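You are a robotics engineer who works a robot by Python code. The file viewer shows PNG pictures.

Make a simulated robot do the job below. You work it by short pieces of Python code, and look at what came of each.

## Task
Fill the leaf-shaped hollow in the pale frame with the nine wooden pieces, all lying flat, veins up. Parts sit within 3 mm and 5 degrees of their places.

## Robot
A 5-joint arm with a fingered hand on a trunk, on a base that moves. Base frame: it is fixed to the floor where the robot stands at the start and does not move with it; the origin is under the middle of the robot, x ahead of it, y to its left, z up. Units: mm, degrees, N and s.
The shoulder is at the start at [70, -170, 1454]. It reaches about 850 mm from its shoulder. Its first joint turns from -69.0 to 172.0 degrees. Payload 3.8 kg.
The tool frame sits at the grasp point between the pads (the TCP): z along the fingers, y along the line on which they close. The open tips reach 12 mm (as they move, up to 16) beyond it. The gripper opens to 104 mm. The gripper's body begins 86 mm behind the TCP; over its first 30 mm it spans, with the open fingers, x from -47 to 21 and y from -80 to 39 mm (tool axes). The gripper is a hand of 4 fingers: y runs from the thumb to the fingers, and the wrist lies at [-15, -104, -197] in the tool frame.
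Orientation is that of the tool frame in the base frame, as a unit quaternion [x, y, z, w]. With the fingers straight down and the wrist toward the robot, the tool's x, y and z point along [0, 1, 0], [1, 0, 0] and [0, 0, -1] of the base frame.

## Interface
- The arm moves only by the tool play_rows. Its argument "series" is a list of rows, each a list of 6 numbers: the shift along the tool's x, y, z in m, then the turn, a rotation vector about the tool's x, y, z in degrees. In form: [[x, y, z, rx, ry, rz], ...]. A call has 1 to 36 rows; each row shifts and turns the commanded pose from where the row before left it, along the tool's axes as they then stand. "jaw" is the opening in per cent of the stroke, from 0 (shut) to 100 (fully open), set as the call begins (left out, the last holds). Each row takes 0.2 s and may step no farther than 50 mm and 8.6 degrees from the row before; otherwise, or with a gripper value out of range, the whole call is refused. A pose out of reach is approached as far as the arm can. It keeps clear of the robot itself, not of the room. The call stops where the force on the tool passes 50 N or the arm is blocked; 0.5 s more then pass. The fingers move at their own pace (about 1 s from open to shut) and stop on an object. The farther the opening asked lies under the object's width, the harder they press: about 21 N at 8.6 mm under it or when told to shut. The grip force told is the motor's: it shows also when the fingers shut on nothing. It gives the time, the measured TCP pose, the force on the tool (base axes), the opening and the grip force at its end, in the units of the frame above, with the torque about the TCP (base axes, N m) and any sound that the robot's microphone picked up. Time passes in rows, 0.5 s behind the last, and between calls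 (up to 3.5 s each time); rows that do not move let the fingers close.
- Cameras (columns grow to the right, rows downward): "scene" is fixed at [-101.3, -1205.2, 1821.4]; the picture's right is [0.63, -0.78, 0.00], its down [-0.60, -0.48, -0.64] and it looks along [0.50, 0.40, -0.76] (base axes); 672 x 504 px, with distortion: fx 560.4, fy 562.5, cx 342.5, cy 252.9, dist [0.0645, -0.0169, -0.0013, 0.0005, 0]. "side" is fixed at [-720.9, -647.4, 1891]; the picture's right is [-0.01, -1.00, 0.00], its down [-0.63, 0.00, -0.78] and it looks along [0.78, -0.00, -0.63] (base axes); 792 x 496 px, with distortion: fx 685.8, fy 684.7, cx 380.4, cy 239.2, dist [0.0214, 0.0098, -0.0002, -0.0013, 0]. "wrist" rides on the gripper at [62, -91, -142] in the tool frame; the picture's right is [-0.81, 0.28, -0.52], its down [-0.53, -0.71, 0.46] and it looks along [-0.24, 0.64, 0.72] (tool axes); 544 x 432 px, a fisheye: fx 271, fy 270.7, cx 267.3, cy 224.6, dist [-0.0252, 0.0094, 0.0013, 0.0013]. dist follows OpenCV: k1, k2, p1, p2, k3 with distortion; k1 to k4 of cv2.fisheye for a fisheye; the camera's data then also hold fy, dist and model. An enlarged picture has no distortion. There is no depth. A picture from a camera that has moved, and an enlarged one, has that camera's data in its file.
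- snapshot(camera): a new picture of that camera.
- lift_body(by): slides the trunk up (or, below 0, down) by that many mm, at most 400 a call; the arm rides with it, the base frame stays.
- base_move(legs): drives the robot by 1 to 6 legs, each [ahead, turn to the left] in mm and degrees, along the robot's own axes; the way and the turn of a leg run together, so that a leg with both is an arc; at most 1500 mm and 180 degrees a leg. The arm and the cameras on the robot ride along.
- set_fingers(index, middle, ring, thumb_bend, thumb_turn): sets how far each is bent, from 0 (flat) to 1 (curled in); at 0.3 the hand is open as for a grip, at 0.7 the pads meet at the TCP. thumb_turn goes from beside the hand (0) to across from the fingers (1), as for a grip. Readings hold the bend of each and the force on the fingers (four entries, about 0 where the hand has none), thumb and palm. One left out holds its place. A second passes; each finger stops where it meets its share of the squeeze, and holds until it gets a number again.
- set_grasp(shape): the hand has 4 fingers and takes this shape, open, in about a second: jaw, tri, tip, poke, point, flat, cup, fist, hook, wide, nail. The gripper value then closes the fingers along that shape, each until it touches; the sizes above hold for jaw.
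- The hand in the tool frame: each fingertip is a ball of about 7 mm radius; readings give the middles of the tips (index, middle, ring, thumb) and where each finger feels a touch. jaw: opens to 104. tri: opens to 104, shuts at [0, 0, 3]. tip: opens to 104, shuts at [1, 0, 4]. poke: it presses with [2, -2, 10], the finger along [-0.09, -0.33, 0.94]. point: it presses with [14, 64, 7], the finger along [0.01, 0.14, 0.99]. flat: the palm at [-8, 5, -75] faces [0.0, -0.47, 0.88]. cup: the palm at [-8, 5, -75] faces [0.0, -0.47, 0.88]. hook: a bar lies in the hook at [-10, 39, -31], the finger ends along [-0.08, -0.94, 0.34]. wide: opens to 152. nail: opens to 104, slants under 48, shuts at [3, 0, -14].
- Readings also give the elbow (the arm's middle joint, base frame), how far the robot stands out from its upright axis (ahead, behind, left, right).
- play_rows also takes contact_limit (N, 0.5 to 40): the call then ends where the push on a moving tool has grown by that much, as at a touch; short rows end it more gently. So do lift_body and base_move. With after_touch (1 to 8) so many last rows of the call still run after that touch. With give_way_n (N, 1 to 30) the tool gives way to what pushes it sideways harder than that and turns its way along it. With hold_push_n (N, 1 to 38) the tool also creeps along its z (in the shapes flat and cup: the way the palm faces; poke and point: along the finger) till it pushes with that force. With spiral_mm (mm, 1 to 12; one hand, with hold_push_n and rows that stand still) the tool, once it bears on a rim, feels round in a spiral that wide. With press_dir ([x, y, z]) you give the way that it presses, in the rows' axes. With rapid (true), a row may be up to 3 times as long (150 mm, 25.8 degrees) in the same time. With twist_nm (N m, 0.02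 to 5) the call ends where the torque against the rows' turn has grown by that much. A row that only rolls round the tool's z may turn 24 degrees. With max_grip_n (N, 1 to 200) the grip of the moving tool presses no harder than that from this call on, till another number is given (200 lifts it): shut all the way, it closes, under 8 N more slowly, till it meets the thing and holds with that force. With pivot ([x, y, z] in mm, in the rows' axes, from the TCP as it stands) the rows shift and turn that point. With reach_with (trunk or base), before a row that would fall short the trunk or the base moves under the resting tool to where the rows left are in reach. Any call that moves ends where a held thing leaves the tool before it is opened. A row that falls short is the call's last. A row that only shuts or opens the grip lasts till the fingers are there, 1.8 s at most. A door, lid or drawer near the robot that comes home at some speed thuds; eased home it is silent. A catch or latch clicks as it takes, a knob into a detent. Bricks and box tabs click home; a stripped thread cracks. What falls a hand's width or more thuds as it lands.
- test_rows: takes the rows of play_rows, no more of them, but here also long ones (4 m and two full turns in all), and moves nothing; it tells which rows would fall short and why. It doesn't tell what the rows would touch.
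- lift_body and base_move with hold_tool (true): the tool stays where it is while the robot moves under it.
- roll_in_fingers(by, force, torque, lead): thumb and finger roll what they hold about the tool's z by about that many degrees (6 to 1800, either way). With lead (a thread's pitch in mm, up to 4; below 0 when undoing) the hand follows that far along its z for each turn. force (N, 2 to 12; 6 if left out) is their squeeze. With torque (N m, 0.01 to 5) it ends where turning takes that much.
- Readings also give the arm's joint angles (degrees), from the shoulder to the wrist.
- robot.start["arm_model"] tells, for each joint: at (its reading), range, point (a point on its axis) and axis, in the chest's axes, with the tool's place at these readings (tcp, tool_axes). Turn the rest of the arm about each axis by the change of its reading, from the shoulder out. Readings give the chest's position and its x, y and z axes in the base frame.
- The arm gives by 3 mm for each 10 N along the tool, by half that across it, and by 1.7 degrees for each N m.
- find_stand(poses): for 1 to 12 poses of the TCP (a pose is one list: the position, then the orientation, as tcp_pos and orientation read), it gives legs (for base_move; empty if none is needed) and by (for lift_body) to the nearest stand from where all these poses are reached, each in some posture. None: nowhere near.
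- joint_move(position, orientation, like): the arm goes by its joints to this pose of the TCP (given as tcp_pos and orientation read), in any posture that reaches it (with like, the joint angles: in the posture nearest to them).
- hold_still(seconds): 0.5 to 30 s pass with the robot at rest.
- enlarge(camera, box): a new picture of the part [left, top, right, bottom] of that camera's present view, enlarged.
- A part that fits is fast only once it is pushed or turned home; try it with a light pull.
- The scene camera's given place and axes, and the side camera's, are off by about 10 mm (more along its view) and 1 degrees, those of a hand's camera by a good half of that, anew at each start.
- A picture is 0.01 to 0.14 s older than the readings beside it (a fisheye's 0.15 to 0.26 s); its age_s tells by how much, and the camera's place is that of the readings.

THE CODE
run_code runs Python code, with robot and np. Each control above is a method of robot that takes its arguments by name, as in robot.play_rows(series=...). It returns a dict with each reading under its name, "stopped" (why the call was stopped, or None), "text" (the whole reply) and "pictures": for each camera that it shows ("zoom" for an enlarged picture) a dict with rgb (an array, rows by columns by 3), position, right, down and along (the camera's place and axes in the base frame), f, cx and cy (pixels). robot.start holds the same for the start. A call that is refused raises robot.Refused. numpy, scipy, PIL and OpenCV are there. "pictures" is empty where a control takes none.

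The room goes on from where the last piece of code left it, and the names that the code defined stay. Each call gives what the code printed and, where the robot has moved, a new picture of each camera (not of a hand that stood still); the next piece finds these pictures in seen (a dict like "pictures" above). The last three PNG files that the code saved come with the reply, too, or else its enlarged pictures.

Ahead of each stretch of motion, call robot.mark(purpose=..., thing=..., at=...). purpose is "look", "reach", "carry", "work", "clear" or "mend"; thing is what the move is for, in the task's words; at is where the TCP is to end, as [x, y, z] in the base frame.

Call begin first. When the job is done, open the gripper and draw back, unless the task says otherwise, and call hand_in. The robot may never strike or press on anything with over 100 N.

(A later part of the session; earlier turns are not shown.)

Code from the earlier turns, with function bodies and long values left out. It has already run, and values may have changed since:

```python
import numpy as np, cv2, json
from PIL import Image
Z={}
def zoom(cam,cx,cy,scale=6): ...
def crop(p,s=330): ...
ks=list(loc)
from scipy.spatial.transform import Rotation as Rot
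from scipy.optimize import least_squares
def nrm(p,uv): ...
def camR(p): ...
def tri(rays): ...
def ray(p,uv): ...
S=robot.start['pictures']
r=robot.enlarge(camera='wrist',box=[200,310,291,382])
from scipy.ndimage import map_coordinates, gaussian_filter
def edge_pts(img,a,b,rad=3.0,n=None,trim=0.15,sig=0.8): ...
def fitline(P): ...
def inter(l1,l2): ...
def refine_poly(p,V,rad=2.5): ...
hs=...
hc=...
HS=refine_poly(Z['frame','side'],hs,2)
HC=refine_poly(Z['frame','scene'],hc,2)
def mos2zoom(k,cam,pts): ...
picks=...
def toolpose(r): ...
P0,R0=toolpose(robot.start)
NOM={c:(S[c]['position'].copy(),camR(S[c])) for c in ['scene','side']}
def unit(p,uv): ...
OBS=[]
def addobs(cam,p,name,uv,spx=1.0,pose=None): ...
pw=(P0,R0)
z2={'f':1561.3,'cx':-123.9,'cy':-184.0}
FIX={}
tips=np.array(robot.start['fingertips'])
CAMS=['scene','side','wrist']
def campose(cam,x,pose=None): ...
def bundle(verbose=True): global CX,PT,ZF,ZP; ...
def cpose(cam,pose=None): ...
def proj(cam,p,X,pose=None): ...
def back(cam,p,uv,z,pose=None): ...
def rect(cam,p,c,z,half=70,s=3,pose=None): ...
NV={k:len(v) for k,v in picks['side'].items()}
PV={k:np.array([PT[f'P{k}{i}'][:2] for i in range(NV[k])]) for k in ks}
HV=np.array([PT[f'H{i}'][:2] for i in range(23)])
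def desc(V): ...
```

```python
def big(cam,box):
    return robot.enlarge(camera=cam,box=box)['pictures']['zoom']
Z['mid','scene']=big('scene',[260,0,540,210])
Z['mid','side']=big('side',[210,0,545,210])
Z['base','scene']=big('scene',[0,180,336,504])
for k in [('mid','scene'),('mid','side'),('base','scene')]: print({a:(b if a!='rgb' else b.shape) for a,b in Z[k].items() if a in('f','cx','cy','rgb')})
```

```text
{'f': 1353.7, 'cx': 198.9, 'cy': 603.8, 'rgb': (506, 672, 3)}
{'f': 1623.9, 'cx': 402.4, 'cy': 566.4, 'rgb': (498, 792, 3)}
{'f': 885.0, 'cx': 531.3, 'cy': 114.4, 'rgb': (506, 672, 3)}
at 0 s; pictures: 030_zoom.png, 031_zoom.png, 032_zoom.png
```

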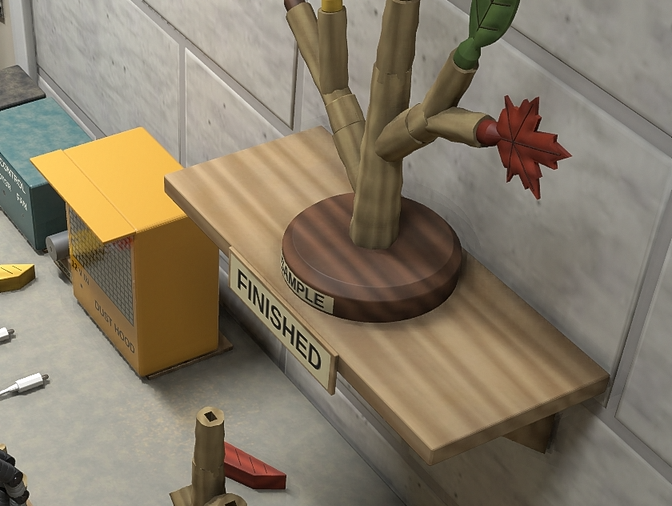

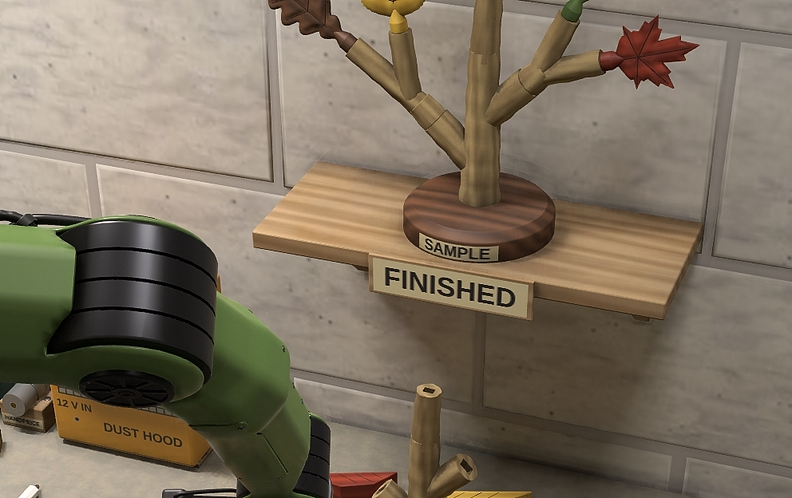

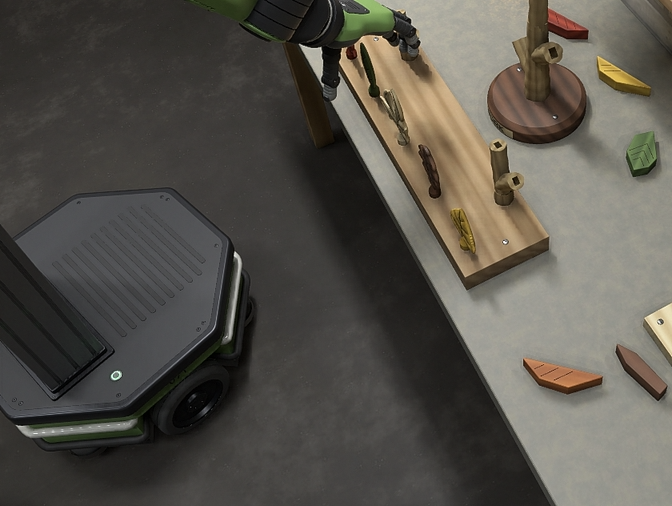

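```python
Z['rack','scene']=big('scene',[180,160,460,370])
Z['rack','side']=big('side',[220,150,508,330])
Z['under','side']=big('side',[0,150,396,496])
```

```text
at 0 s; pictures: 033_zoom.png, 034_zoom.png, 035_zoom.png
```

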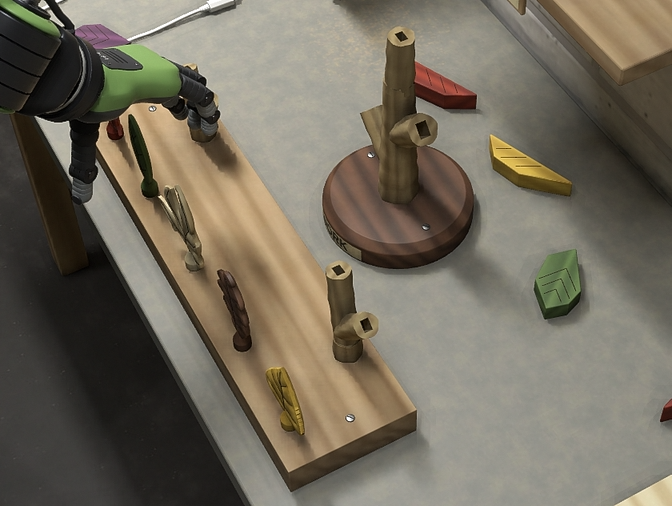

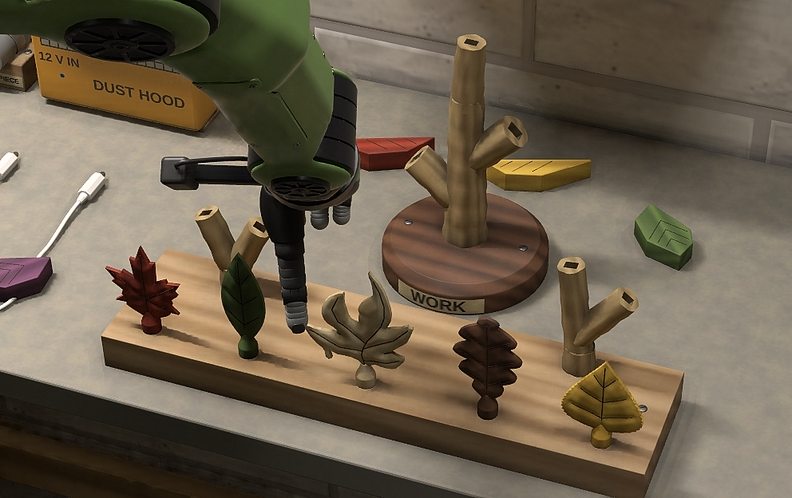

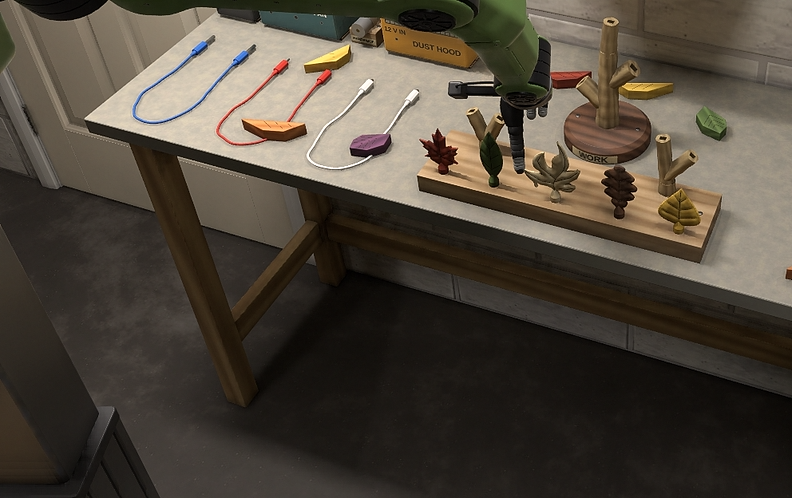

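```python
# extra free tie points (name starts with 'F' -> free z), 'Q' raised pieces -> free z
for i,o in enumerate(OBS):
    if o[2].startswith('PorgA') or o[2].startswith('Ppurple'): OBS[i]=(o[0],o[1],'F'+o[2][1:],o[3],o[4])
OBS=[o for o in OBS if not(o[2]=='PredB0' and o[0]=='side')]
ties={'Fshelf_fl':('mid',(164,177),(252,232)),'Fshelf_fr':('mid',(433,451),(666,305)),'Fshelf_br':('mid',(609,376),(701,222)),'Fshelf_bl':('mid',(322,126),(318,160)),
'Fsign_l':('mid',(229,284),(369,289)),'Fsign_r':('mid',(330,394),(528,319)),'Fleaf':('mid',(571,156),(699,45)),
'Ftree':('rack',(401,36),(471,42)),'Ftree_r':('rack',(422,129),(513,128)),'Fbr':('rack',(338,270),(571,264)),'Fbr_r':('rack',(366,324),(626,298)),
'Fscr1':('rack',(371,154.5),(408,222)),'Fscr2':('rack',(425.5,227),(522.5,247.5)),'Frack_fr':('rack',(290,473),(647,483)),'Frack_br':('rack',(416,410),(685,372))}
for n,(k,a,b) in ties.items():
    addobs('scene',Z[k,'scene'],n,a,1.2);addobs('side',Z[k,'side'],n,b,1.2)
def bundle(verbose=True):
    global CX,PT,ZF,ZP
    from collections import Counter
    cnt=Counter(o[2] for o in OBS)
    ob=[o for o in OBS if o[2] in FIX or cnt[o[2]]>1]
    names=sorted({o[2] for o in ob if o[2] not in FIX})
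    X0=[]
    for n in names:
        rs=[]
        for o in ob:
            if o[2]==n: c,R=cpose(o[0],o[1]);rs.append((c,R@o[3]))
        X0.append(tri(rs)[0])
    x0=np.r_[CX['scene'],CX['side'],CX['wrist'],ZF,ZP,np.ravel(X0)]
    idx={n:i for i,n in enumerate(names)}
    iH=[i for n,i in idx.items() if n[0]=='H'];iP=[i for n,i in idx.items() if n[0]=='P']
    ci=np.array([CAMS.index(o[0]) for o in ob]);D=np.array([o[3] for o in ob]);SG=np.array([o[4] for o in ob])
    fx=np.array([o[2] in FIX for o in ob]);pi=np.array([idx.get(o[2],0) for o in ob]);FP=np.array([FIX.get(o[2],np.zeros(3)) for o in ob])
    TP=np.array([o[1][0] if o[0]=='wrist' else np.zeros(3) for o in ob]);TR=np.array([o[1][1] if o[0]=='wrist' else np.eye(3) for o in ob])
    def res(x):
        X=x[20:].reshape(-1,3);Q=np.where(fx[:,None],FP,X[pi]);Q=np.einsum('nji,nj->ni',TR,Q-TP)
        cp=[campose(c,x[6*i:6*i+6],(np.zeros(3),np.eye(3))) for i,c in enumerate(CAMS)]
        C=np.array([c[0] for c in cp])[ci];R=np.array([c[1] for c in cp])[ci]
        v=np.einsum('nji,nj->ni',R,Q-C);dist=np.linalg.norm(v,axis=1);v=v/dist[:,None]
        sg=np.where(fx,np.hypot(SG,0.8/dist),SG)
        pr=np.r_[x[:6]/[6,6,12,.6,.6,.6],x[6:12]/[6,6,12,.6,.6,.6],x[12:18]/[3.5,3.5,7,.4,.4,.4]]
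        return np.r_[((v-D)/sg[:,None]).ravel(),pr,(X[iH,2]-x[18])/0.1,(X[iP,2]-x[19])/0.2]
    s=least_squares(res,x0,loss='soft_l1',f_scale=2)
    CX={c:s.x[6*i:6*i+6] for i,c in enumerate(CAMS)};X=s.x[20:].reshape(-1,3);PT={n:X[i] for n,i in idx.items()};ZF,ZP=s.x[18:20]
    e=np.linalg.norm(res(s.x)[:3*len(ob)].reshape(-1,3),axis=1);cov=np.linalg.inv(s.jac.T@s.jac)
    if verbose:
        print(CX,ZF,ZP,'\nsd',np.sqrt(np.diag(cov))[:23],'rms',np.sqrt((e**2).mean()))
        for o,ee in zip(ob,e):
            if ee>2.5: print(o[0],o[2],round(ee,1))
bundle()
def zdrop(cam,p,top,uv,pose=None):
    c,R=cpose(cam,pose);d=(unit(p,uv)@R.T)[0];return tri([(c,d),(top,np.array([0,0,1.]))])
print('frame bottom',zdrop('side',Z['frame','side'],back('side',Z['frame','side'],(56,364),ZF)[0],(50,398)))
print('hollow floor',[zdrop('side',Z['frame','side'],PT[n],uv)[0][2] for n,uv in [('H12',(429,115)),('H9',(546,215)),('H15',(267,158))]])
print('piece bottom',[zdrop('side',Z[k,'side'],PT[n],mos2zoom(k,'side',[uv])[0])[0][2] for k,n,uv in [('orgB','PorgB2',(975,894)),('orgB','PorgB1',(885,881)),('green','Pgreen3',(1036,572)),('stem','Pstem3',(706,870)),('yelB','PyelB3',(606,538)),('yelA','PyelA0',(103,223))]])
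ZT=ZP-18
e1=back('side',S['side'],[(24,232),(707,416),(708,255)],ZT);print(e1)
TA=np.degrees(np.arctan2(*(e1[0]-e1[1])[1::-1]))-90;print('table angle',TA)
RT=Rot.from_euler('z',TA,degrees=True).as_matrix()
def T(X): X=np.array(X,float);return X@RT if X.shape[-1]==3 else X@RT[:2,:2]
def Ti(X): X=np.array(X,float);return X@RT.T if X.shape[-1]==3 else X@RT[:2,:2].T
print(T(e1))
for n in PT:
    if n[0]=='F' or n[:2]=='Hs': print(n,T(PT[n]))
for k in ks: print(k,T(PV[k].mean(0)))
print('legs',T(back('side',Z['under','side'],[(225,401),(246,407),(258,390),(322,281),(345,272)],0)),T(back('scene',Z['base','scene'],[(316,149),(334,141)],0)))
print('hood',T(back('scene',Z['mid','scene'],[(140,377),(218,350),(75,302),(233,345)],ZT)))
h0=back('scene',Z['mid','scene'],(140,377),ZT)[0];zh=zdrop('scene',Z['mid','scene'],h0,(134,231))[0][2];print(zh,T(back('scene',Z['mid','scene'],[(30,158),(104,242),(140,127),(62,150)],zh)))
for z in (250,300,350): print(z,back('scene',Z['base','scene'],[(72,196),(174,189),(232,243),(221,340),(137,418),(15,424)],z)[:,:2].ravel())
```

```text
{'scene': array([  4.74,   1.6 , -11.58,  -0.19,  -0.57,  -0.59]), 'side': array([ 0.73,  1.87, 13.33, -0.07,  0.38,  0.34]), 'wrist': array([-4.26,  2.73, -0.26, -0.44,  0.18,  0.05])} 870.3945988852706 870.7960402790636 
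sd [3.77 3.13 7.61 0.15 0.17 0.2  4.2  2.9  9.34 0.12 0.17 0.15 1.27 1.31 1.9  0.24 0.24 0.18 2.17 2.1  2.18 1.63 2.31] rms 0.6834235619411357
scene Frack_fr 3.7
frame bottom (array([  355.35, -1005.3 ,   852.29]), [np.float64(0.14745800216157232), np.float64(0.14745800216163263)])
hollow floor [np.float64(862.2174743185996), np.float64(862.6401226245694), np.float64(862.8428880582082)]
piece bottom [np.float64(851.4604401599573), np.float64(851.3447692791333), np.float64(854.6010583232777), np.float64(851.6967063446115), np.float64(852.8516782760619), np.float64(852.3062789537128)]
[[  601.97   188.35   852.8 ]
 [   45.43 -1247.1    852.8 ]
 [  492.07 -1422.51   852.8 ]]
table angle -21.192001031498194
[[  493.17   393.22   852.8 ]
 [  493.17 -1146.34   852.8 ]
 [  973.02 -1148.43   852.8 ]]
Fbr [ 626.95 -573.12  983.75]
Fbr_r [ 628.17 -616.73  962.4 ]
Fleaf [ 904.42 -630.73 1367.47]
ForgA0 [561.6  124.78 875.2 ]
ForgA1 [588.06  21.38 874.03]
ForgA2 [560.3   42.81 872.43]
ForgA3 [550.29  76.82 872.84]
Fpurple0 [ 617.14 -120.17  869.46]
Fpurple3 [564.72 -76.82 868.8 ]
Frack_br [ 648.09 -663.32  884.99]
Frack_fr [ 532.16 -664.44  877.12]
Fscr1 [ 754.93 -391.54  880.05]
Fscr2 [ 754.98 -495.18  880.62]
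Fshelf_bl [ 985.78 -244.87 1166.06]
Fshelf_br [ 988.02 -638.72 1164.56]
Fshelf_fl [ 822.43 -245.69 1164.95]
Fshelf_fr [ 825.17 -642.09 1164.82]
Fsign_l [ 819.95 -364.16 1129.25]
Fsign_r [ 820.91 -519.54 1127.04]
Ftree [ 755.53 -446.66 1074.66]
Ftree_r [ 755.36 -483.95 1000.11]
Hs0 [ 709.59 -821.77  870.4 ]
Hs1 [  711.03 -1028.37   870.39]
Hs2 [  917.49 -1026.93   870.4 ]
Hs3 [ 916.22 -820.54  870.4 ]
yelA [776.15  83.31]
orgA [566.26  68.29]
purple [587.15 -98.19]
redA [ 863.22 -326.49]
yelB [ 878.13 -461.1 ]
green [ 830.93 -600.23]
redB [ 895.4  -752.65]
stem [ 657.81 -857.97]
orgB [ 571.04 -819.48]
legs [[545.76 391.85   0.  ]
 [548.79 337.68   0.  ]
 [596.86 339.71   0.  ]
 [934.54 385.33   0.  ]
 [981.73 346.9   -0.  ]] [[539.4  340.57   0.  ]
 [590.09 342.65   0.  ]]
hood [[ 841.36 -141.31  852.8 ]
 [ 938.54 -143.36  852.8 ]
 [ 836.84   12.29  852.8 ]
 [ 957.5  -144.05  852.8 ]]
1040.0904435094678 [[ 806.53   27.45 1040.09]
 [ 807.74 -143.38 1040.09]
 [ 935.27   24.3  1040.09]
 [ 842.43   24.78 1040.09]]
250 [ 103.88  249.55  255.57   94.83  249.57 -112.48   99.24 -270.45  -92.72 -276.28 -239.23 -116.18]
300 [  97.27  203.21  244.16   53.38  238.35 -147.37   92.77 -300.34  -93.11 -305.98 -234.98 -150.95]
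350 [  90.65  156.86  232.74   11.93  227.12 -182.25   86.3  -330.22  -93.51 -335.68 -230.73 -185.71]
at 0 s; pictures: none, as the robot has not moved
```

```python
AM=robot.start['arm_model'];JI=[0,1,3,5,6]
Q0=np.array(AM['at'])[JI];RNG=np.array(AM['range'])[JI];JP=np.array(AM['point'])[JI];JA=np.array(AM['axis'])[JI];JA=JA/np.linalg.norm(JA,axis=1,keepdims=True)
TCP0=np.array(AM['tcp']);u,_,vt=np.linalg.svd(np.array(AM['tool_axes']).T);TR0=u@vt
def rod(a,t):
    K=np.array([[0,-a[2],a[1]],[a[2],0,-a[0]],[-a[1],a[0],0]]);return np.eye(3)+np.sin(t)*K+(1-np.cos(t))*K@K
def fk(q,full=False):
    R=np.eye(3);t=np.zeros(3);pts=[];ax=[]
    for i in range(5):
        pts.append(R@JP[i]+t);ax.append(R@JA[i])
        Ri=rod(JA[i],np.radians(q[i]-Q0[i]));t=t+R@(JP[i]-Ri@JP[i]);R=R@Ri
    if full: return R@TCP0+t,R@TR0,np.array(pts),np.array(ax)
    return R@TCP0+t,R@TR0
print(fk(Q0,True));print(fk(np.zeros(5),True))
print('wrist in tool',TR0.T@(JP[3]-TCP0),TR0.T@JA[4],TR0.T@(JP[4]-TCP0))
def Rz(a): return Rot.from_euler('z',a,degrees=True).as_matrix()
def Rdown(yaw,tilty=0,tiltx=0):
    return Rz(yaw)@np.array([[0,1,0],[1,0,0],[0,0,-1.]])@Rot.from_euler('y',tilty,degrees=True).as_matrix()@Rot.from_euler('x',tiltx,degrees=True).as_matrix()
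# sample: for straight-down hand, which yaws / positions (robot frame) exist
rows=[]
WT=TR0.T@(JP[3]-TCP0);AT=TR0.T@JA[4]
for q1 in np.arange(-64,120,3.):
  for q2 in np.arange(-21,120,3.):
    for q4 in np.arange(15,140,6.):
        _,_,pts,ax=fk([q1,q2,q4,0,0],True);e=ax[3];w=pts[3]
        exy=np.hypot(e[0],e[1]);c=AT[2]*e[2]/(AT[1]*exy+1e-9)
        if abs(c)>1 or w[2]>-100: continue
        a0=ax[4]
        for sgn in(1,-1):
            psi=np.degrees(np.arctan2(e[1],e[0])+sgn*np.arccos(c));R=Rdown(psi);a=R@AT
            q6=np.degrees(np.arctan2(np.cross(a0,a)@e,a0@a))
            if abs(q6)<110: rows.append([*(w-R@WT),(psi+180)%360-180,q1,q2,q4,q6])
rows=np.array(rows);print(len(rows))
import matplotlib;matplotlib.use('Agg');import matplotlib.pyplot as plt
fig,axs=plt.subplots(3,4,figsize=(16,12))
for ax,y in zip(axs.ravel(),range(-150,181,30)):
    m=abs((rows[:,3]-y+180)%360-180)<5
    sc=ax.scatter(-rows[m,1],rows[m,0],c=-rows[m,2],vmin=300,vmax=620,s=8,cmap='jet');ax.set_title(f'yaw {y}');ax.set_xlim(-400,1000);ax.set_ylim(-400,1000);ax.grid()
plt.tight_layout();plt.savefig('reach.png',dpi=70)
```

```text
(array([ 350.5, -561. , -448.2]), array([[-0.,  1.,  0.],
       [ 1.,  0., -0.],
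       [-0.,  0., -1.]]), array([[  70. , -100. ,    0.1],
       [  70. , -169.1,    0.1],
       [  80.8, -508.6,  -28.7],
       [ 246.1, -575.9, -250.9],
       [ 279.2, -575.9, -294.9]]), array([[ 0.  , -1.  ,  0.  ],
       [-0.6 ,  0.  ,  0.8 ],
       [ 0.8 , -0.03,  0.6 ],
       [ 0.8 , -0.03,  0.6 ],
       [ 0.6 , -0.  , -0.8 ]]))
(array([  34.79, -154.32, -843.36]), array([[ 0. ,  0.8, -0.6],
       [ 1. , -0. , -0. ],
       [-0. , -0.6, -0.8]]), array([[  70.  , -100.  ,    0.1 ],
       [  70.02, -169.1 ,    0.11],
       [  99.61, -169.2 , -339.49],
       [  70.09, -169.26, -622.96],
       [  70.1 , -169.23, -678.02]]), array([[ 0., -1.,  0.],
       [-1., -0., -0.],
       [ 0., -1.,  0.],
       [ 0., -1.,  0.],
       [ 0., -0., -1.]]))
wrist in tool [ -14.95 -104.38 -197.31] [-0.   0.6  0.8] [ -14.94  -71.29 -153.3 ]
31739
Traceback (most recent call last):
  File "code11", line 34, in <module>
    import matplotlib;matplotlib.use('Agg');import matplotlib.pyplot as plt
    ^^^^^^^^^^^^^^^^^
ModuleNotFoundError: No module named 'matplotlib'
at 0 s; pictures: none, as the robot has not moved
```

```python
tiles=[]
for y in range(-150,181,30):
    im=np.full((350,350,3),255,np.uint8)
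    for g in range(-400,1001,200):
        cv2.line(im,(0,(1000-g)//4),(350,(1000-g)//4),(0,0,0) if g==0 else (200,200,200));cv2.line(im,((g+400)//4,0),((g+400)//4,350),(0,0,0) if g==0 else (200,200,200))
    m=abs((rows[:,3]-y+180)%360-180)<5
    for r in rows[m]:
        c=cv2.applyColorMap(np.uint8([[np.clip((-r[2]-300)/320*255,0,255)]]),cv2.COLORMAP_JET)[0,0][::-1]
        if -r[2]<625: cv2.circle(im,(int((-r[1]+400)/4),int((1000-r[0])/4)),2,tuple(int(v) for v in c),-1)
    cv2.putText(im,f'yaw {y}',(5,20),0,0.6,(0,0,0),2);tiles.append(im)
Image.fromarray(np.vstack([np.hstack(tiles[i*4:i*4+4]) for i in range(3)])).save('reach.png')
```

```text
at 0 s; pictures: reach.png
```

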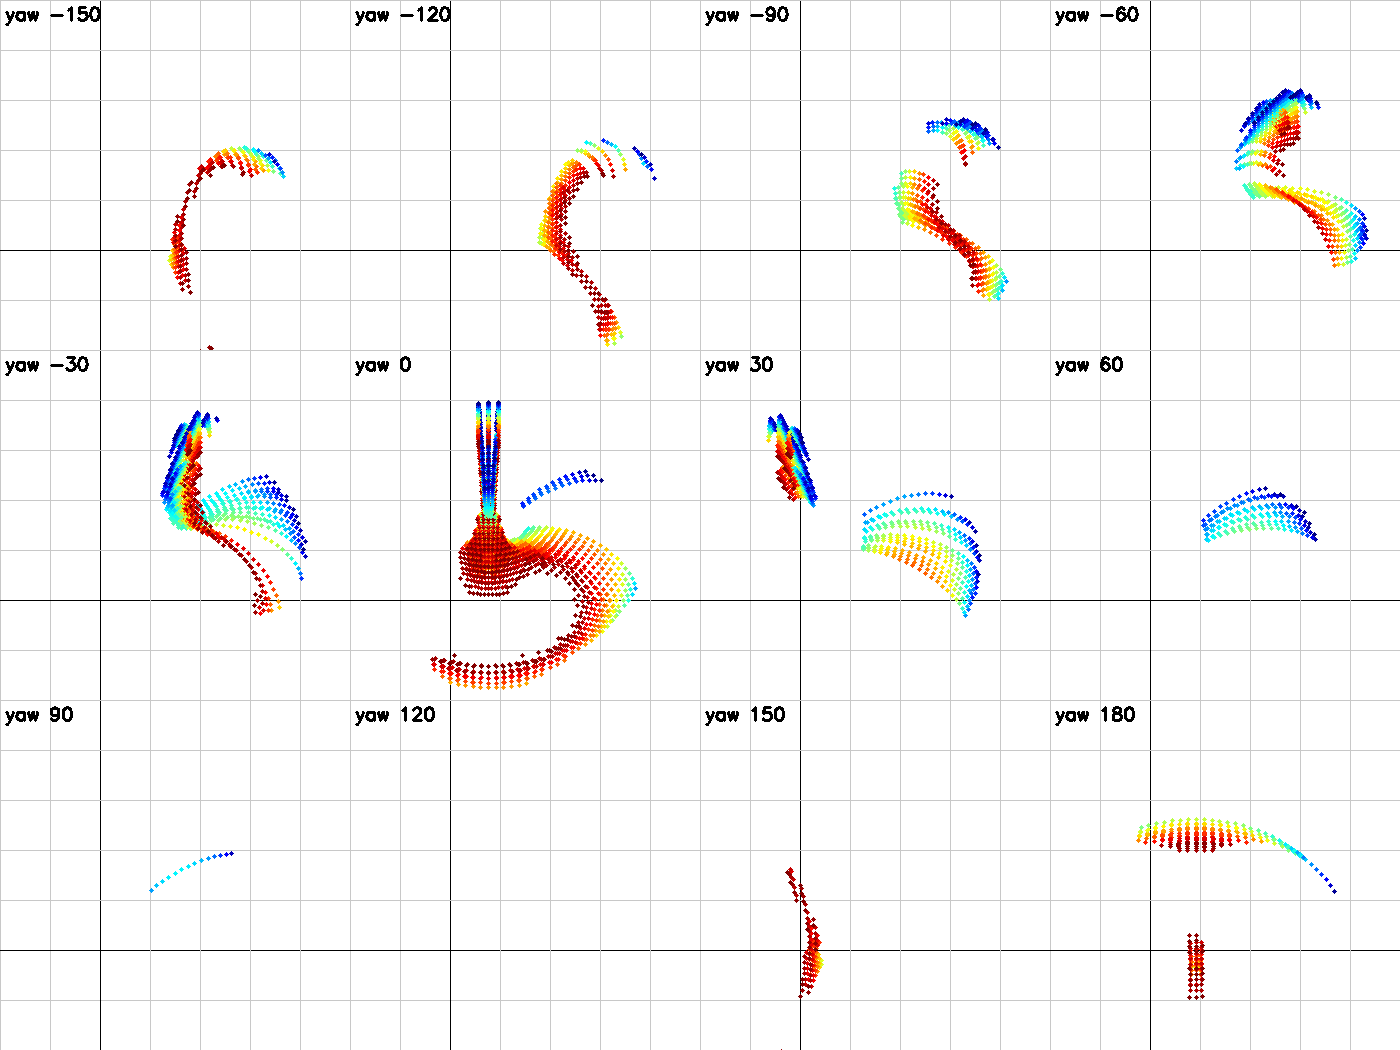

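```python
TH=18.0
def area(V): return 0.5*np.sum(V[:,0]*np.roll(V[:,1],-1)-V[:,1]*np.roll(V[:,0],-1))
def centroid(V):
    W=np.roll(V,-1,0);c=V[:,0]*W[:,1]-W[:,0]*V[:,1];return ((V+W)*c[:,None]).sum(0)/(3*c.sum())
def normals(V):
    t=np.roll(V,-1,0)-V;t/=np.linalg.norm(t,axis=1,keepdims=True);return np.c_[t[:,1],-t[:,0]]*np.sign(area(V))
def offs(V,d):
    d=np.broadcast_to(d,len(V));N=normals(V);out=[]
    for i in range(len(V)):
        A=np.array([N[i-1],N[i]]);out.append(np.linalg.solve(A,[N[i-1]@V[i]+d[i-1],N[i]@V[i]+d[i]]))
    return np.array(out)
def search(img,uv,nn,rad,sig=0.8):
    # uv (n,2) points along one edge, nn normal
    o=np.arange(-rad-1.5,rad+1.51,0.25)
    P=uv[:,None,:]+o[None,:,None]*nn
    prof=np.stack([map_coordinates(img[...,c],[P[...,1],P[...,0]],order=1,mode='nearest') for c in range(img.shape[2])],-1)
    prof=gaussian_filter(prof,(0.6,sig*4,0))
    g=np.linalg.norm(np.gradient(prof,axis=1),axis=2)*4;g[:,:6]*=0.01;g[:,-6:]*=0.01
    i=np.clip(g.argmax(1),1,len(o)-2);r=np.arange(len(uv));y0,y1,y2=g[r,i-1],g[r,i],g[r,i+1]
    d=np.clip(0.5*(y0-y2)/(y0-2*y1+y2-1e-9),-.5,.5)
    ok=(i>6)&(i<len(o)-7)&(uv[:,0]>3)&(uv[:,1]>3)&(uv[:,0]<img.shape[1]-4)&(uv[:,1]<img.shape[0]-4)
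    return o[i]+d*0.25,y1*ok
def feat(p):
    if '_f' not in p:
        im=cv2.GaussianBlur(p['rgb'].astype(np.float32),(0,0),0.6);l=im.mean(2,keepdims=True)
        p['_f']=np.concatenate([(im-l)/(l+25)*200,0.5*l*120/(l+60)],2)
    return p['_f']
def prism_segs(V,R,t,c,vert=True):
    # returns list of (A,B,kind,index) in world; top face at local z=0
    N=normals(V);n=len(V);cl=R.T@(c-t);ff=[(cl[:2]-V[i])@N[i]>0 for i in range(n)];sg=[]
    w=lambda v,z:t+R@np.array([v[0],v[1],z])
    for i in range(n):
        a,b=V[i],V[(i+1)%n]
        sg.append((w(a,0),w(b,0),'in' if ff[i] else 'top',i))
        if ff[i]: sg.append((w(a,-TH),w(b,-TH),'bot',i))
        if vert and ff[i]!=ff[i-1]: sg.append((w(a,0),w(a,-TH),'vert',i))
    return sg
def measure(view,segs,rad_mm,step=2.0,mask=None,gmin=2.5):
    cam,p,pose=view;out=[];c,_=cpose(cam,pose)
    for A,B,kind,i in segs:
        L=np.linalg.norm(B-A);n=max(3,int(L/step));m=min(2.5/L,0.25);s=np.linspace(m,1-m,n)
        X=A+s[:,None]*(B-A);uv=proj(cam,p,X,pose);tt=uv[-1]-uv[0];tt/=np.linalg.norm(tt);nn=np.array([-tt[1],tt[0]])
        ppm=p['f']/np.linalg.norm(X.mean(0)-c)
        off,g=search(feat(p),uv,nn,rad_mm*ppm,sig=max(0.8,0.15*ppm))
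        ok=g>gmin/max(1,0.2*ppm)
        if mask is not None: ok&=mask(view,X,kind,i)
        if ok.any(): out.append((kind,i,s[ok],uv[ok]+off[ok,None]*nn,nn,ppm))
    return out
def resid(view,segs,ms,wt={'top':1,'bot':1,'vert':0.5,'in':0.3,'rim':1,'floor':0.3}):
    cam,p,pose=view;D={(k,i):(A,B) for A,B,k,i in segs};r=[]
    for kind,i,s,uv,nn,ppm in ms:
        if (kind,i) not in D: r.append(np.zeros(len(s)));continue
        A,B=D[kind,i];r.append((proj(cam,p,A+s[:,None]*(B-A),pose)-uv)@nn/ppm*wt[kind])
    return np.concatenate(r) if r else np.zeros(0)
def draw(view,segs,ms=None,im=None,col=(0,255,255),up=1):
    cam,p,pose=view
    if im is None: im=cv2.resize(p['rgb'],None,fx=up,fy=up,interpolation=cv2.INTER_CUBIC) if up!=1 else p['rgb'].copy()
    for A,B,k,i in segs:
        uv=(proj(cam,p,A+np.linspace(0,1,6)[:,None]*(B-A),pose)+.5)*up-.5
        cv2.polylines(im,[np.int32(np.clip(uv,-5000,5000)*16)],False,col,1,cv2.LINE_AA,4)
    for m in ms or []:
        for q in m[3]: cv2.circle(im,tuple(np.int32(((q+.5)*up-.5)*16)),20,(255,0,255),-1,cv2.LINE_AA,4)
    return im
FREE={}
tiles={'scene':[],'side':[]}
for k in ks:
    V0=PV[k].copy();n=len(V0);raised=k in('orgA','purple')
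    views=[(c,Z[k,c],None) for c in ['scene','side']]
    t0=np.r_[V0.mean(0),ZP];x=np.r_[(V0-t0[:2]).ravel(),0,0,0.]
    if k=='orgA': x[:8]=(np.array([PT[f'ForgA{i}'][:2] for i in range(4)])-t0[:2]).ravel();x[-3]=2.8
    def mk(x,v): return prism_segs(x[:-3].reshape(-1,2),Rot.from_rotvec(np.radians([x[-2],x[-1],0])).as_matrix(),t0+[0,0,x[-3]],cpose(v[0])[0])
    xi=x.copy()
    for rad in (2.5,1.5,1.0):
        ms=[measure(v,mk(x,v),rad) for v in views]
        f=lambda x:np.r_[np.concatenate([resid(v,mk(x,v),m) for v,m in zip(views,ms)]),(x-xi)[:-3]*0.05,x[-3:]*(0.05 if raised else [0.3,5,5])]
        s=least_squares(f,x,loss='cauchy',f_scale=0.25);x=s.x
    FREE[k]=(x[:-3].reshape(-1,2)+t0[:2],x[-3:])
    print(k,*desc(FREE[k][0]),x[-3:],np.median(abs(s.fun)).round(2))
    for v,m in zip(views,ms): tiles[v[0]].append(crop({'rgb':draw(v,mk(x,v),m)}))
for c in tiles: Image.fromarray(np.vstack([np.hstack(tiles[c][i*3:i*3+3]) for i in range(3)])).save(f'fit_{c}.png')
```

```text
yelA [95.3 30.6 30.7 56. ] [ 34.   51.1 143.1 131.7] -1776 [ 0.86 -0.01  1.55] 0.09
orgA [108.1  36.9  40.3  49.5] [ 32.   45.6 134.2 148.2] -1949 [4.16 0.36 2.84] 0.05
purple [25.6 28.  29.  18.8 18.4 44.7] [ 71.3 134.2 143.2  91.2 141.1 139. ] -1661 [-2.19  2.67 -3.26] 0.1
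redA [90.  32.1 38.9 37.9] [ 42.5  43.5 141.8 132.2] -1540 [ 1.   -0.01  0.01] 0.07
yelB [100.5  31.4  35.   49.9] [ 29.8  44.8 139.6 145.7] 1605 [-0.18 -0.89 -0.  ] 0.09
green [47.1 19.1 21.1 33.3 29.7 27.5] [ 74.7 139.8 143.6  88.5 141.9 131.5] -1960 [-1.1   0.    0.01] 0.08
redB [117.7  38.3  34.7  62.7] [ 28.2  43.1 142.7 146.1] 2146 [ 1.66 -0.02 -0.01] 0.13
stem [24.6 50.7 14.2 51.4 24.8] [ 42.3 158.2  94.1  90.1 155.3] -1023 [1.75 0.01 2.57] 0.07
orgB [99.9 33.9 34.3 45.7] [ 31.1  38.3 146.1 144.5] 1503 [-0.6  -0.   -1.16] 0.05
at 0 s; pictures: fit_scene.png, fit_side.png
```

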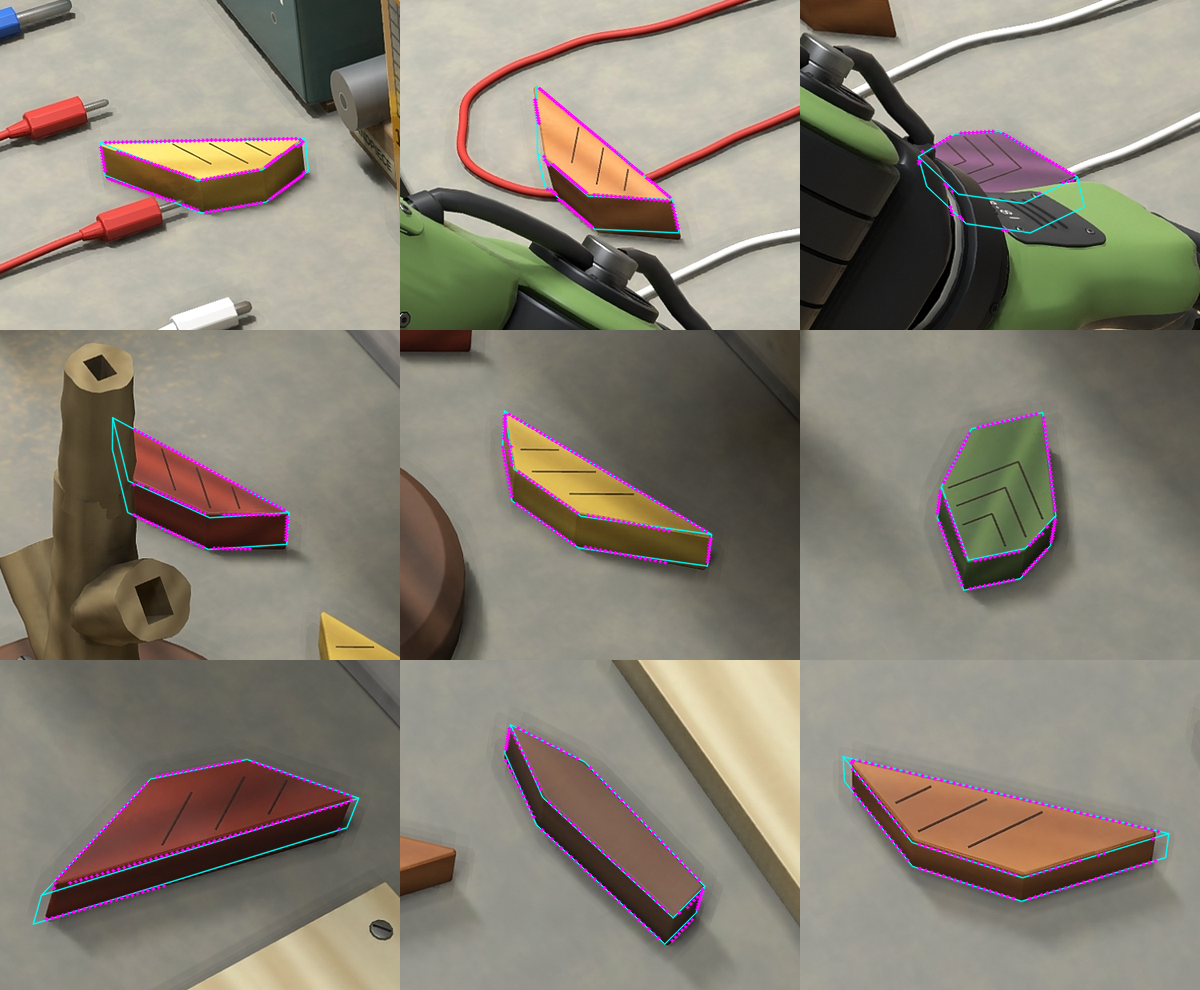

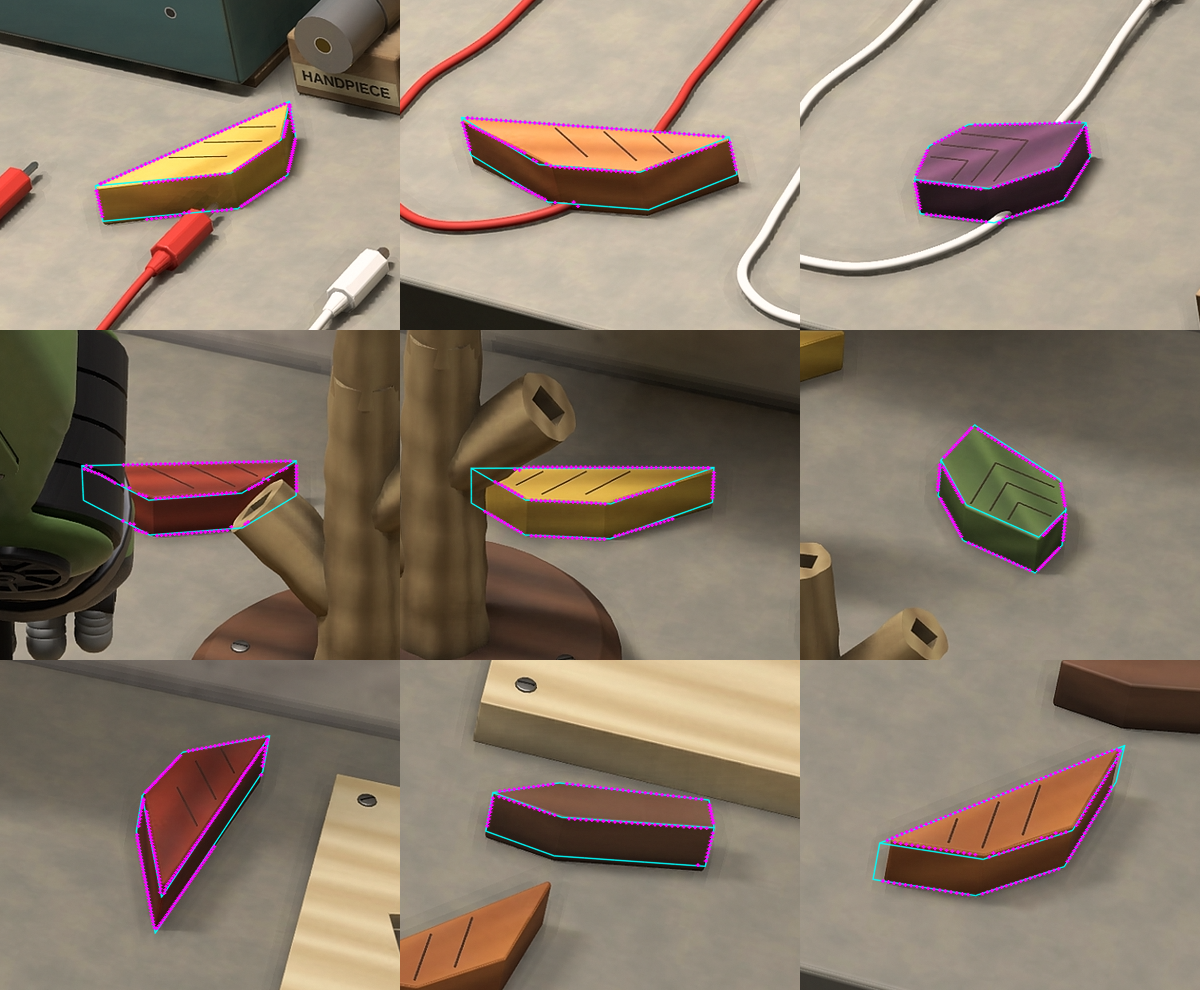

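```python
def cc(p,w=340,h=200,up=2):
    im=p['rgb'];H,W=im.shape[:2];return cv2.resize(im[H//2-h//2:H//2+h//2,W//2-w//2:W//2+w//2],None,fx=up,fy=up,interpolation=cv2.INTER_CUBIC)
Image.fromarray(np.vstack([np.hstack([cc(Z[k,c]) for c in ['scene','side']]) for k in ['yelA','orgA','orgB']])).save('close.png')
a=big('wrist',[40,40,130,135]);b=big('wrist',[110,10,200,85])
Image.fromarray(np.hstack([a['rgb'],b['rgb']])).save('close2.png');Z['l2','wrist']=a;Z['l3','wrist']=b
```

```text
at 0 s; pictures: close.png, close2.png
```

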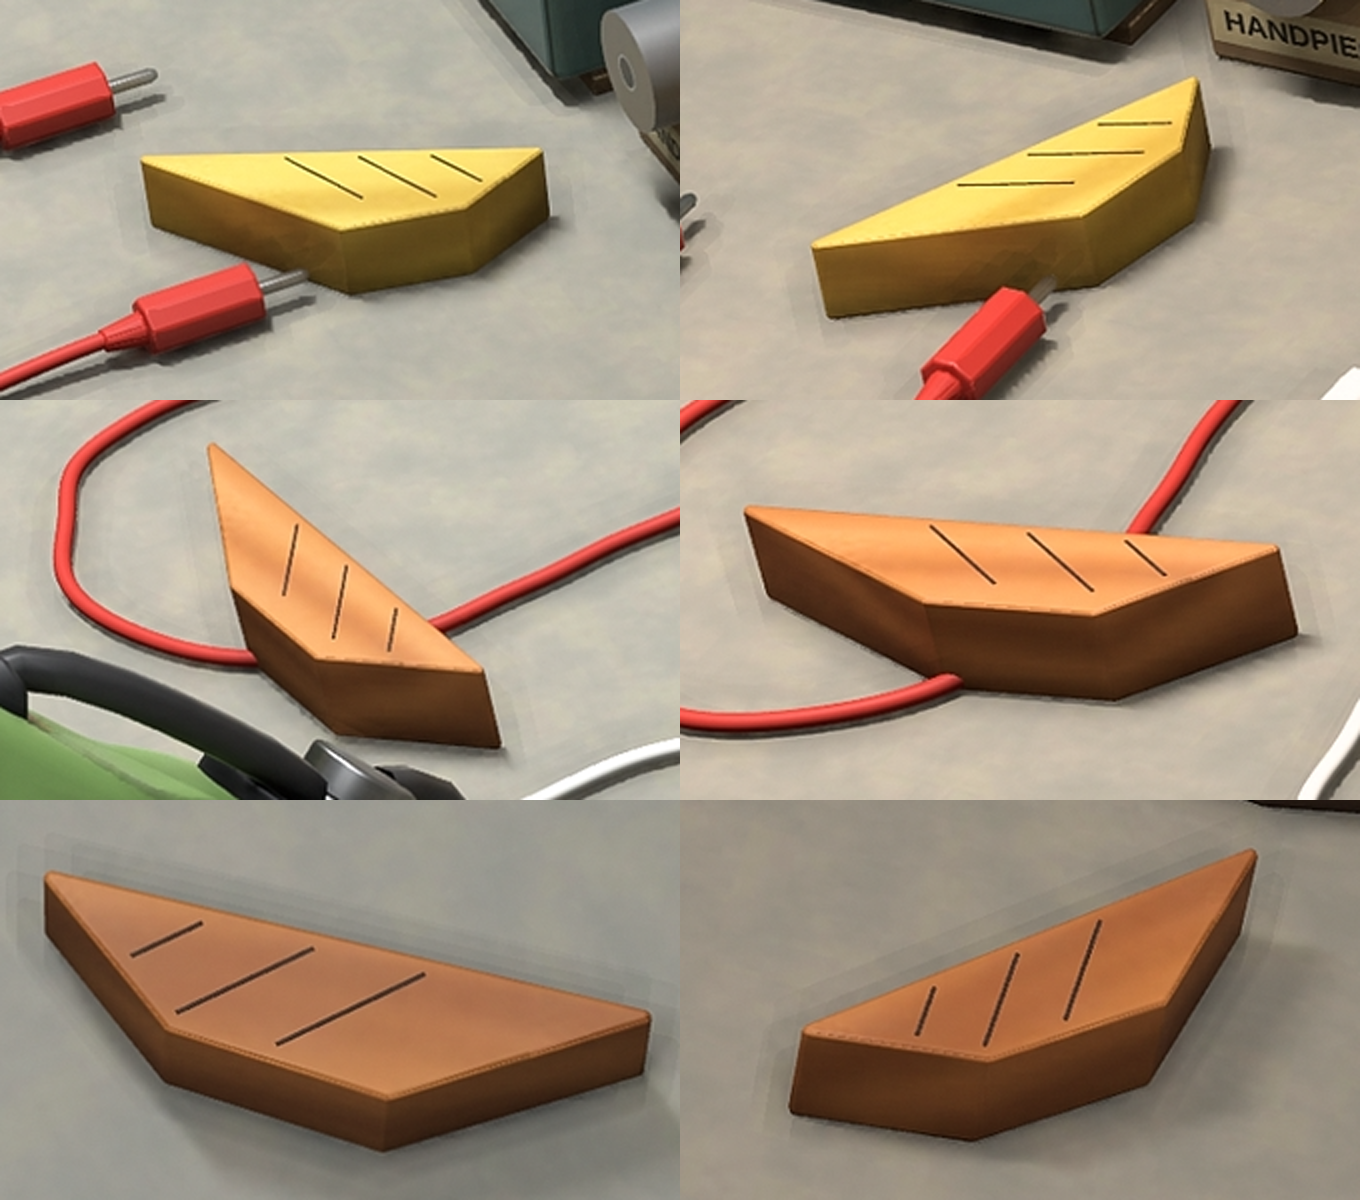

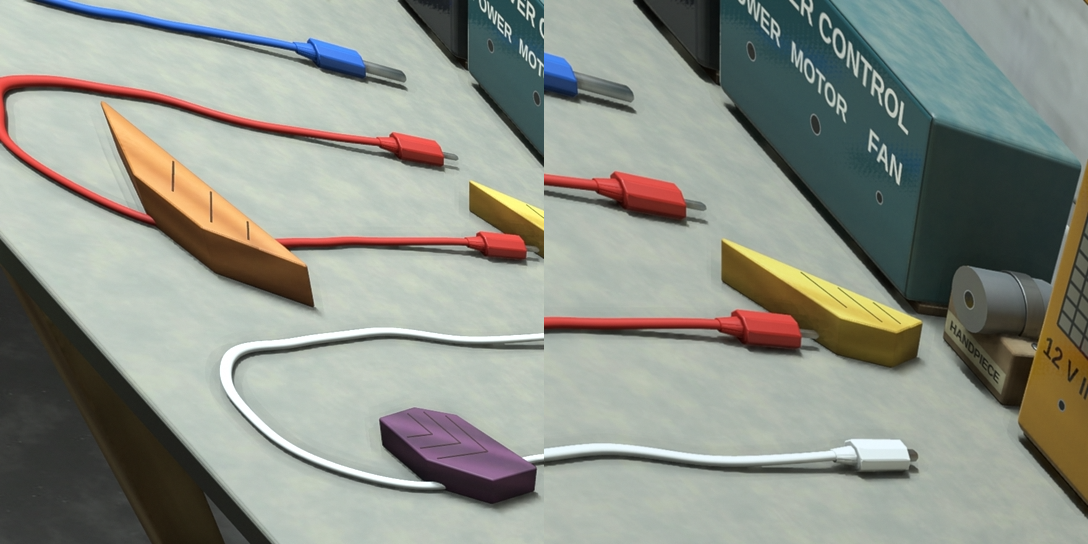

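```python
HV=np.array([PT[f'H{i}'][:2] for i in range(23)])
SLOT={'stem':[22,0,1,2],'green':[6,5,4,3,2],'redA':[8,7,6],'yelB':[8,9,10],'orgA':[12,11,10],'redB':[12,13,14],'yelA':[16,15,14],'orgB':[16,17,18],'purple':[22,21,20,19,18]}
SLOT['stem']=[2,1,0,22]
def slot_poly(k,HV,C,dout,din):
    O=offs(HV,-dout);idx=SLOT[k];V=np.vstack([C,O[idx]]);n=len(V)
    d=np.zeros(n);d[0]=din;d[-1]=din
    if len(idx)==3: d[0]=din;d[1]=0;d[2]=0;d[3]=din
    return offs(V,-d)
def rsegs(V,R,t,c,r,th,inner=False):
    Vi=offs(V,-r);N=normals(V);n=len(V);cl=R.T@(c-t);ff=[(cl[:2]-Vi[i])@N[i]>0 for i in range(n)];sg=[]
    def add(a,b,out,kind,i):
        A=t+R@a;B=t+R@b;nn=np.cross(B-A,A-c);nn/=np.linalg.norm(nn)
        if nn@(R@out)<0: nn=-nn
        sg.append((A+r*nn,B+r*nn,kind,i))
    for i in range(n):
        a,b=Vi[i],Vi[(i+1)%n]
        if ff[i]:
            add(np.r_[a,-th+r],np.r_[b,-th+r],np.r_[N[i],-1],'bot',i)
            if inner: sg.append((t+R@np.r_[a+N[i]*r*.8,-.4*r],t+R@np.r_[b+N[i]*r*.8,-.4*r],'in',i))
        else: add(np.r_[a,-r],np.r_[b,-r],np.r_[N[i],1],'top',i)
        if ff[i]!=ff[i-1]: add(np.r_[a,-r],np.r_[a,-th+r],np.r_[N[i]+N[i-1],0],'vert',i)
    return sg
def rigid2(A,B):
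    a=A-A.mean(0);b=B-B.mean(0);th=np.arctan2((a[:,0]*b[:,1]-a[:,1]*b[:,0]).sum(),(a*b).sum());R=Rz(np.degrees(th))[:2,:2]
    return np.degrees(th),B.mean(0)-R@A.mean(0)
G=np.array([406.,-1149,0.7,0.5,0.7,18.5]) # C,dout,din,r,TH
CEN={k:centroid(slot_poly(k,HV,G[:2],G[2],G[3])) for k in ks}
def shape(k,G=None):
    G=globals()['G'] if G is None else G
    return slot_poly(k,HV,G[:2],G[2],G[3])-CEN[k]
def poseRt(x): return Rot.from_rotvec(np.radians([x[4],x[5],0])).as_matrix()@Rz(x[3]),x[:3]
POSE={}
for k in ks:
    th,t=rigid2(shape(k),PV[k]);POSE[k]=np.r_[t,ZP+(3 if k=='orgA' else 0),th,0,0]
POSE['orgA'][:2]+=np.array([PT[f'ForgA{i}'][:2] for i in range(4)]).mean(0)-PV['orgA'].mean(0)
VW={k:[(c,Z[k,c],None) for c in ['scene','side']] for k in ks}
def chroma_mask(view,X,kind,i): return np.ones(len(X),bool)
def sg_of(k,x,v,G): R,t=poseRt(x);return rsegs(shape(k,G),R,t,cpose(v[0],v[2])[0],G[4],G[5])
def occl(k):
    def m(view,X,kind,i):
        uv=proj(view[0],view[1],X,view[2]);h,w=view[1]['rgb'].shape[:2];u=uv[:,0]-(w//2-200);v=uv[:,1]-(h//2-165)
        if k=='purple' and view[0]=='scene': return (v<170)&(u>145)
        if k=='redA' and view[0]=='scene': return u>142
        if k=='redA': return (u>135)&~((u>228)&(v>145))
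        if k=='yelB' and view[0]=='side': return u>135 if kind=='top' else u>95
        return np.ones(len(X),bool)
    return m
for it,rad in enumerate((3,2,1.2,0.9)):
    MS={k:[measure(v,sg_of(k,POSE[k],v,G),rad,mask=occl(k),gmin=2) for v in VW[k]] for k in ks}
    def f(x):
        g=x[:6];r=[(g-[406,-1149,.7,.5,.7,18.5])*[.01,.01,.1,.1,.3,.05]]
        for j,k in enumerate(ks):
            p=x[6+6*j:12+6*j]
            r+= [resid(v,sg_of(k,p,v,g),m) for v,m in zip(VW[k],MS[k])]
            r.append(np.r_[(p[2]-ZP)*0.1,p[4:]*(0.02 if k in('orgA','purple','yelA') else 0.45)])
        return np.concatenate(r)
    s=least_squares(f,np.r_[G,np.concatenate([POSE[k] for k in ks])],loss='cauchy',f_scale=0.3,max_nfev=12)
    G=s.x[:6];POSE={k:s.x[6+6*j:12+6*j] for j,k in enumerate(ks)};print(G,np.median(abs(s.fun)))
for k in ks: print(k,POSE[k],*desc(shape(k)))
for ci,c in enumerate(['scene','side']):
    tl=[crop({'rgb':draw(VW[k][ci],sg_of(k,POSE[k],VW[k][ci],G),MS[k][ci])}) for k in ks]
    Image.fromarray(np.vstack([np.hstack(tl[i*3:i*3+3]) for i in range(3)])).save(f'fit_{c}.png')
```

```text
[  406.24 -1148.73     0.33     0.05     1.82    20.35] 0.14002599479587952
[  406.59 -1149.08     0.67     0.32     1.39    20.48] 0.08659643030044564
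[  406.68 -1149.16     0.77     0.46     1.16    20.45] 0.06352085684992931
[  406.7  -1149.1      0.78     0.48     1.13    20.44] 0.06222567545423312
yelA [ 752.98 -197.65  872.5   -84.57   -0.29    0.82] [98.  29.  29.3 58.9] [ 30.1  50.3 143.9 135.8] -1695
orgA [ 553.22 -141.6   876.18  -74.56    1.13    8.4 ] [113.1  39.4  33.8  54.9] [ 27.2  39.3 140.9 152.5] -1839
purple [ 514.39 -304.01  870.04   25.45    1.47    1.37] [27.7 28.8 29.3 20.1 18.4 45.5] [ 74.4 131.3 141.1  94.4 142.2 136.6] -1823
redA [ 688.35 -614.23  872.17  -12.94   -0.22    0.34] [103.5  34.8  35.7  47.4] [ 31.2  38.  147.1 143.7] -1610
yelB [ 654.8  -750.35  871.76  165.28    0.33   -0.34] [103.3  30.5  32.5  54.6] [ 26.   44.6 139.9 149.6] 1555
green [ 562.53 -858.1   870.67  -33.53   -4.36    2.5 ] [48.4 18.6 21.9 33.4 31.2 27.7] [ 74.4 141.  143.1  88.4 142.  131.1] -2027
redB [  558.37 -1025.88   871.17   -10.39    -6.06     1.94] [113.2  38.1  33.4  59. ] [ 29.1  41.8 143.8 145.4] 1999
stem [  302.67 -1040.31   871.75   100.31     0.45     3.13] [27.8 49.7 13.9 50.8 27.7] [ 36.5 160.6  95.4  88.6 158.9] -1015
orgB [ 238.21 -971.26  871.59   79.26   -0.13    0.21] [97.8 32.5 34.4 44.6] [ 31.1  38.8 145.7 144.4] 1442
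at 0 s; pictures: fit_scene.png, fit_side.png
```

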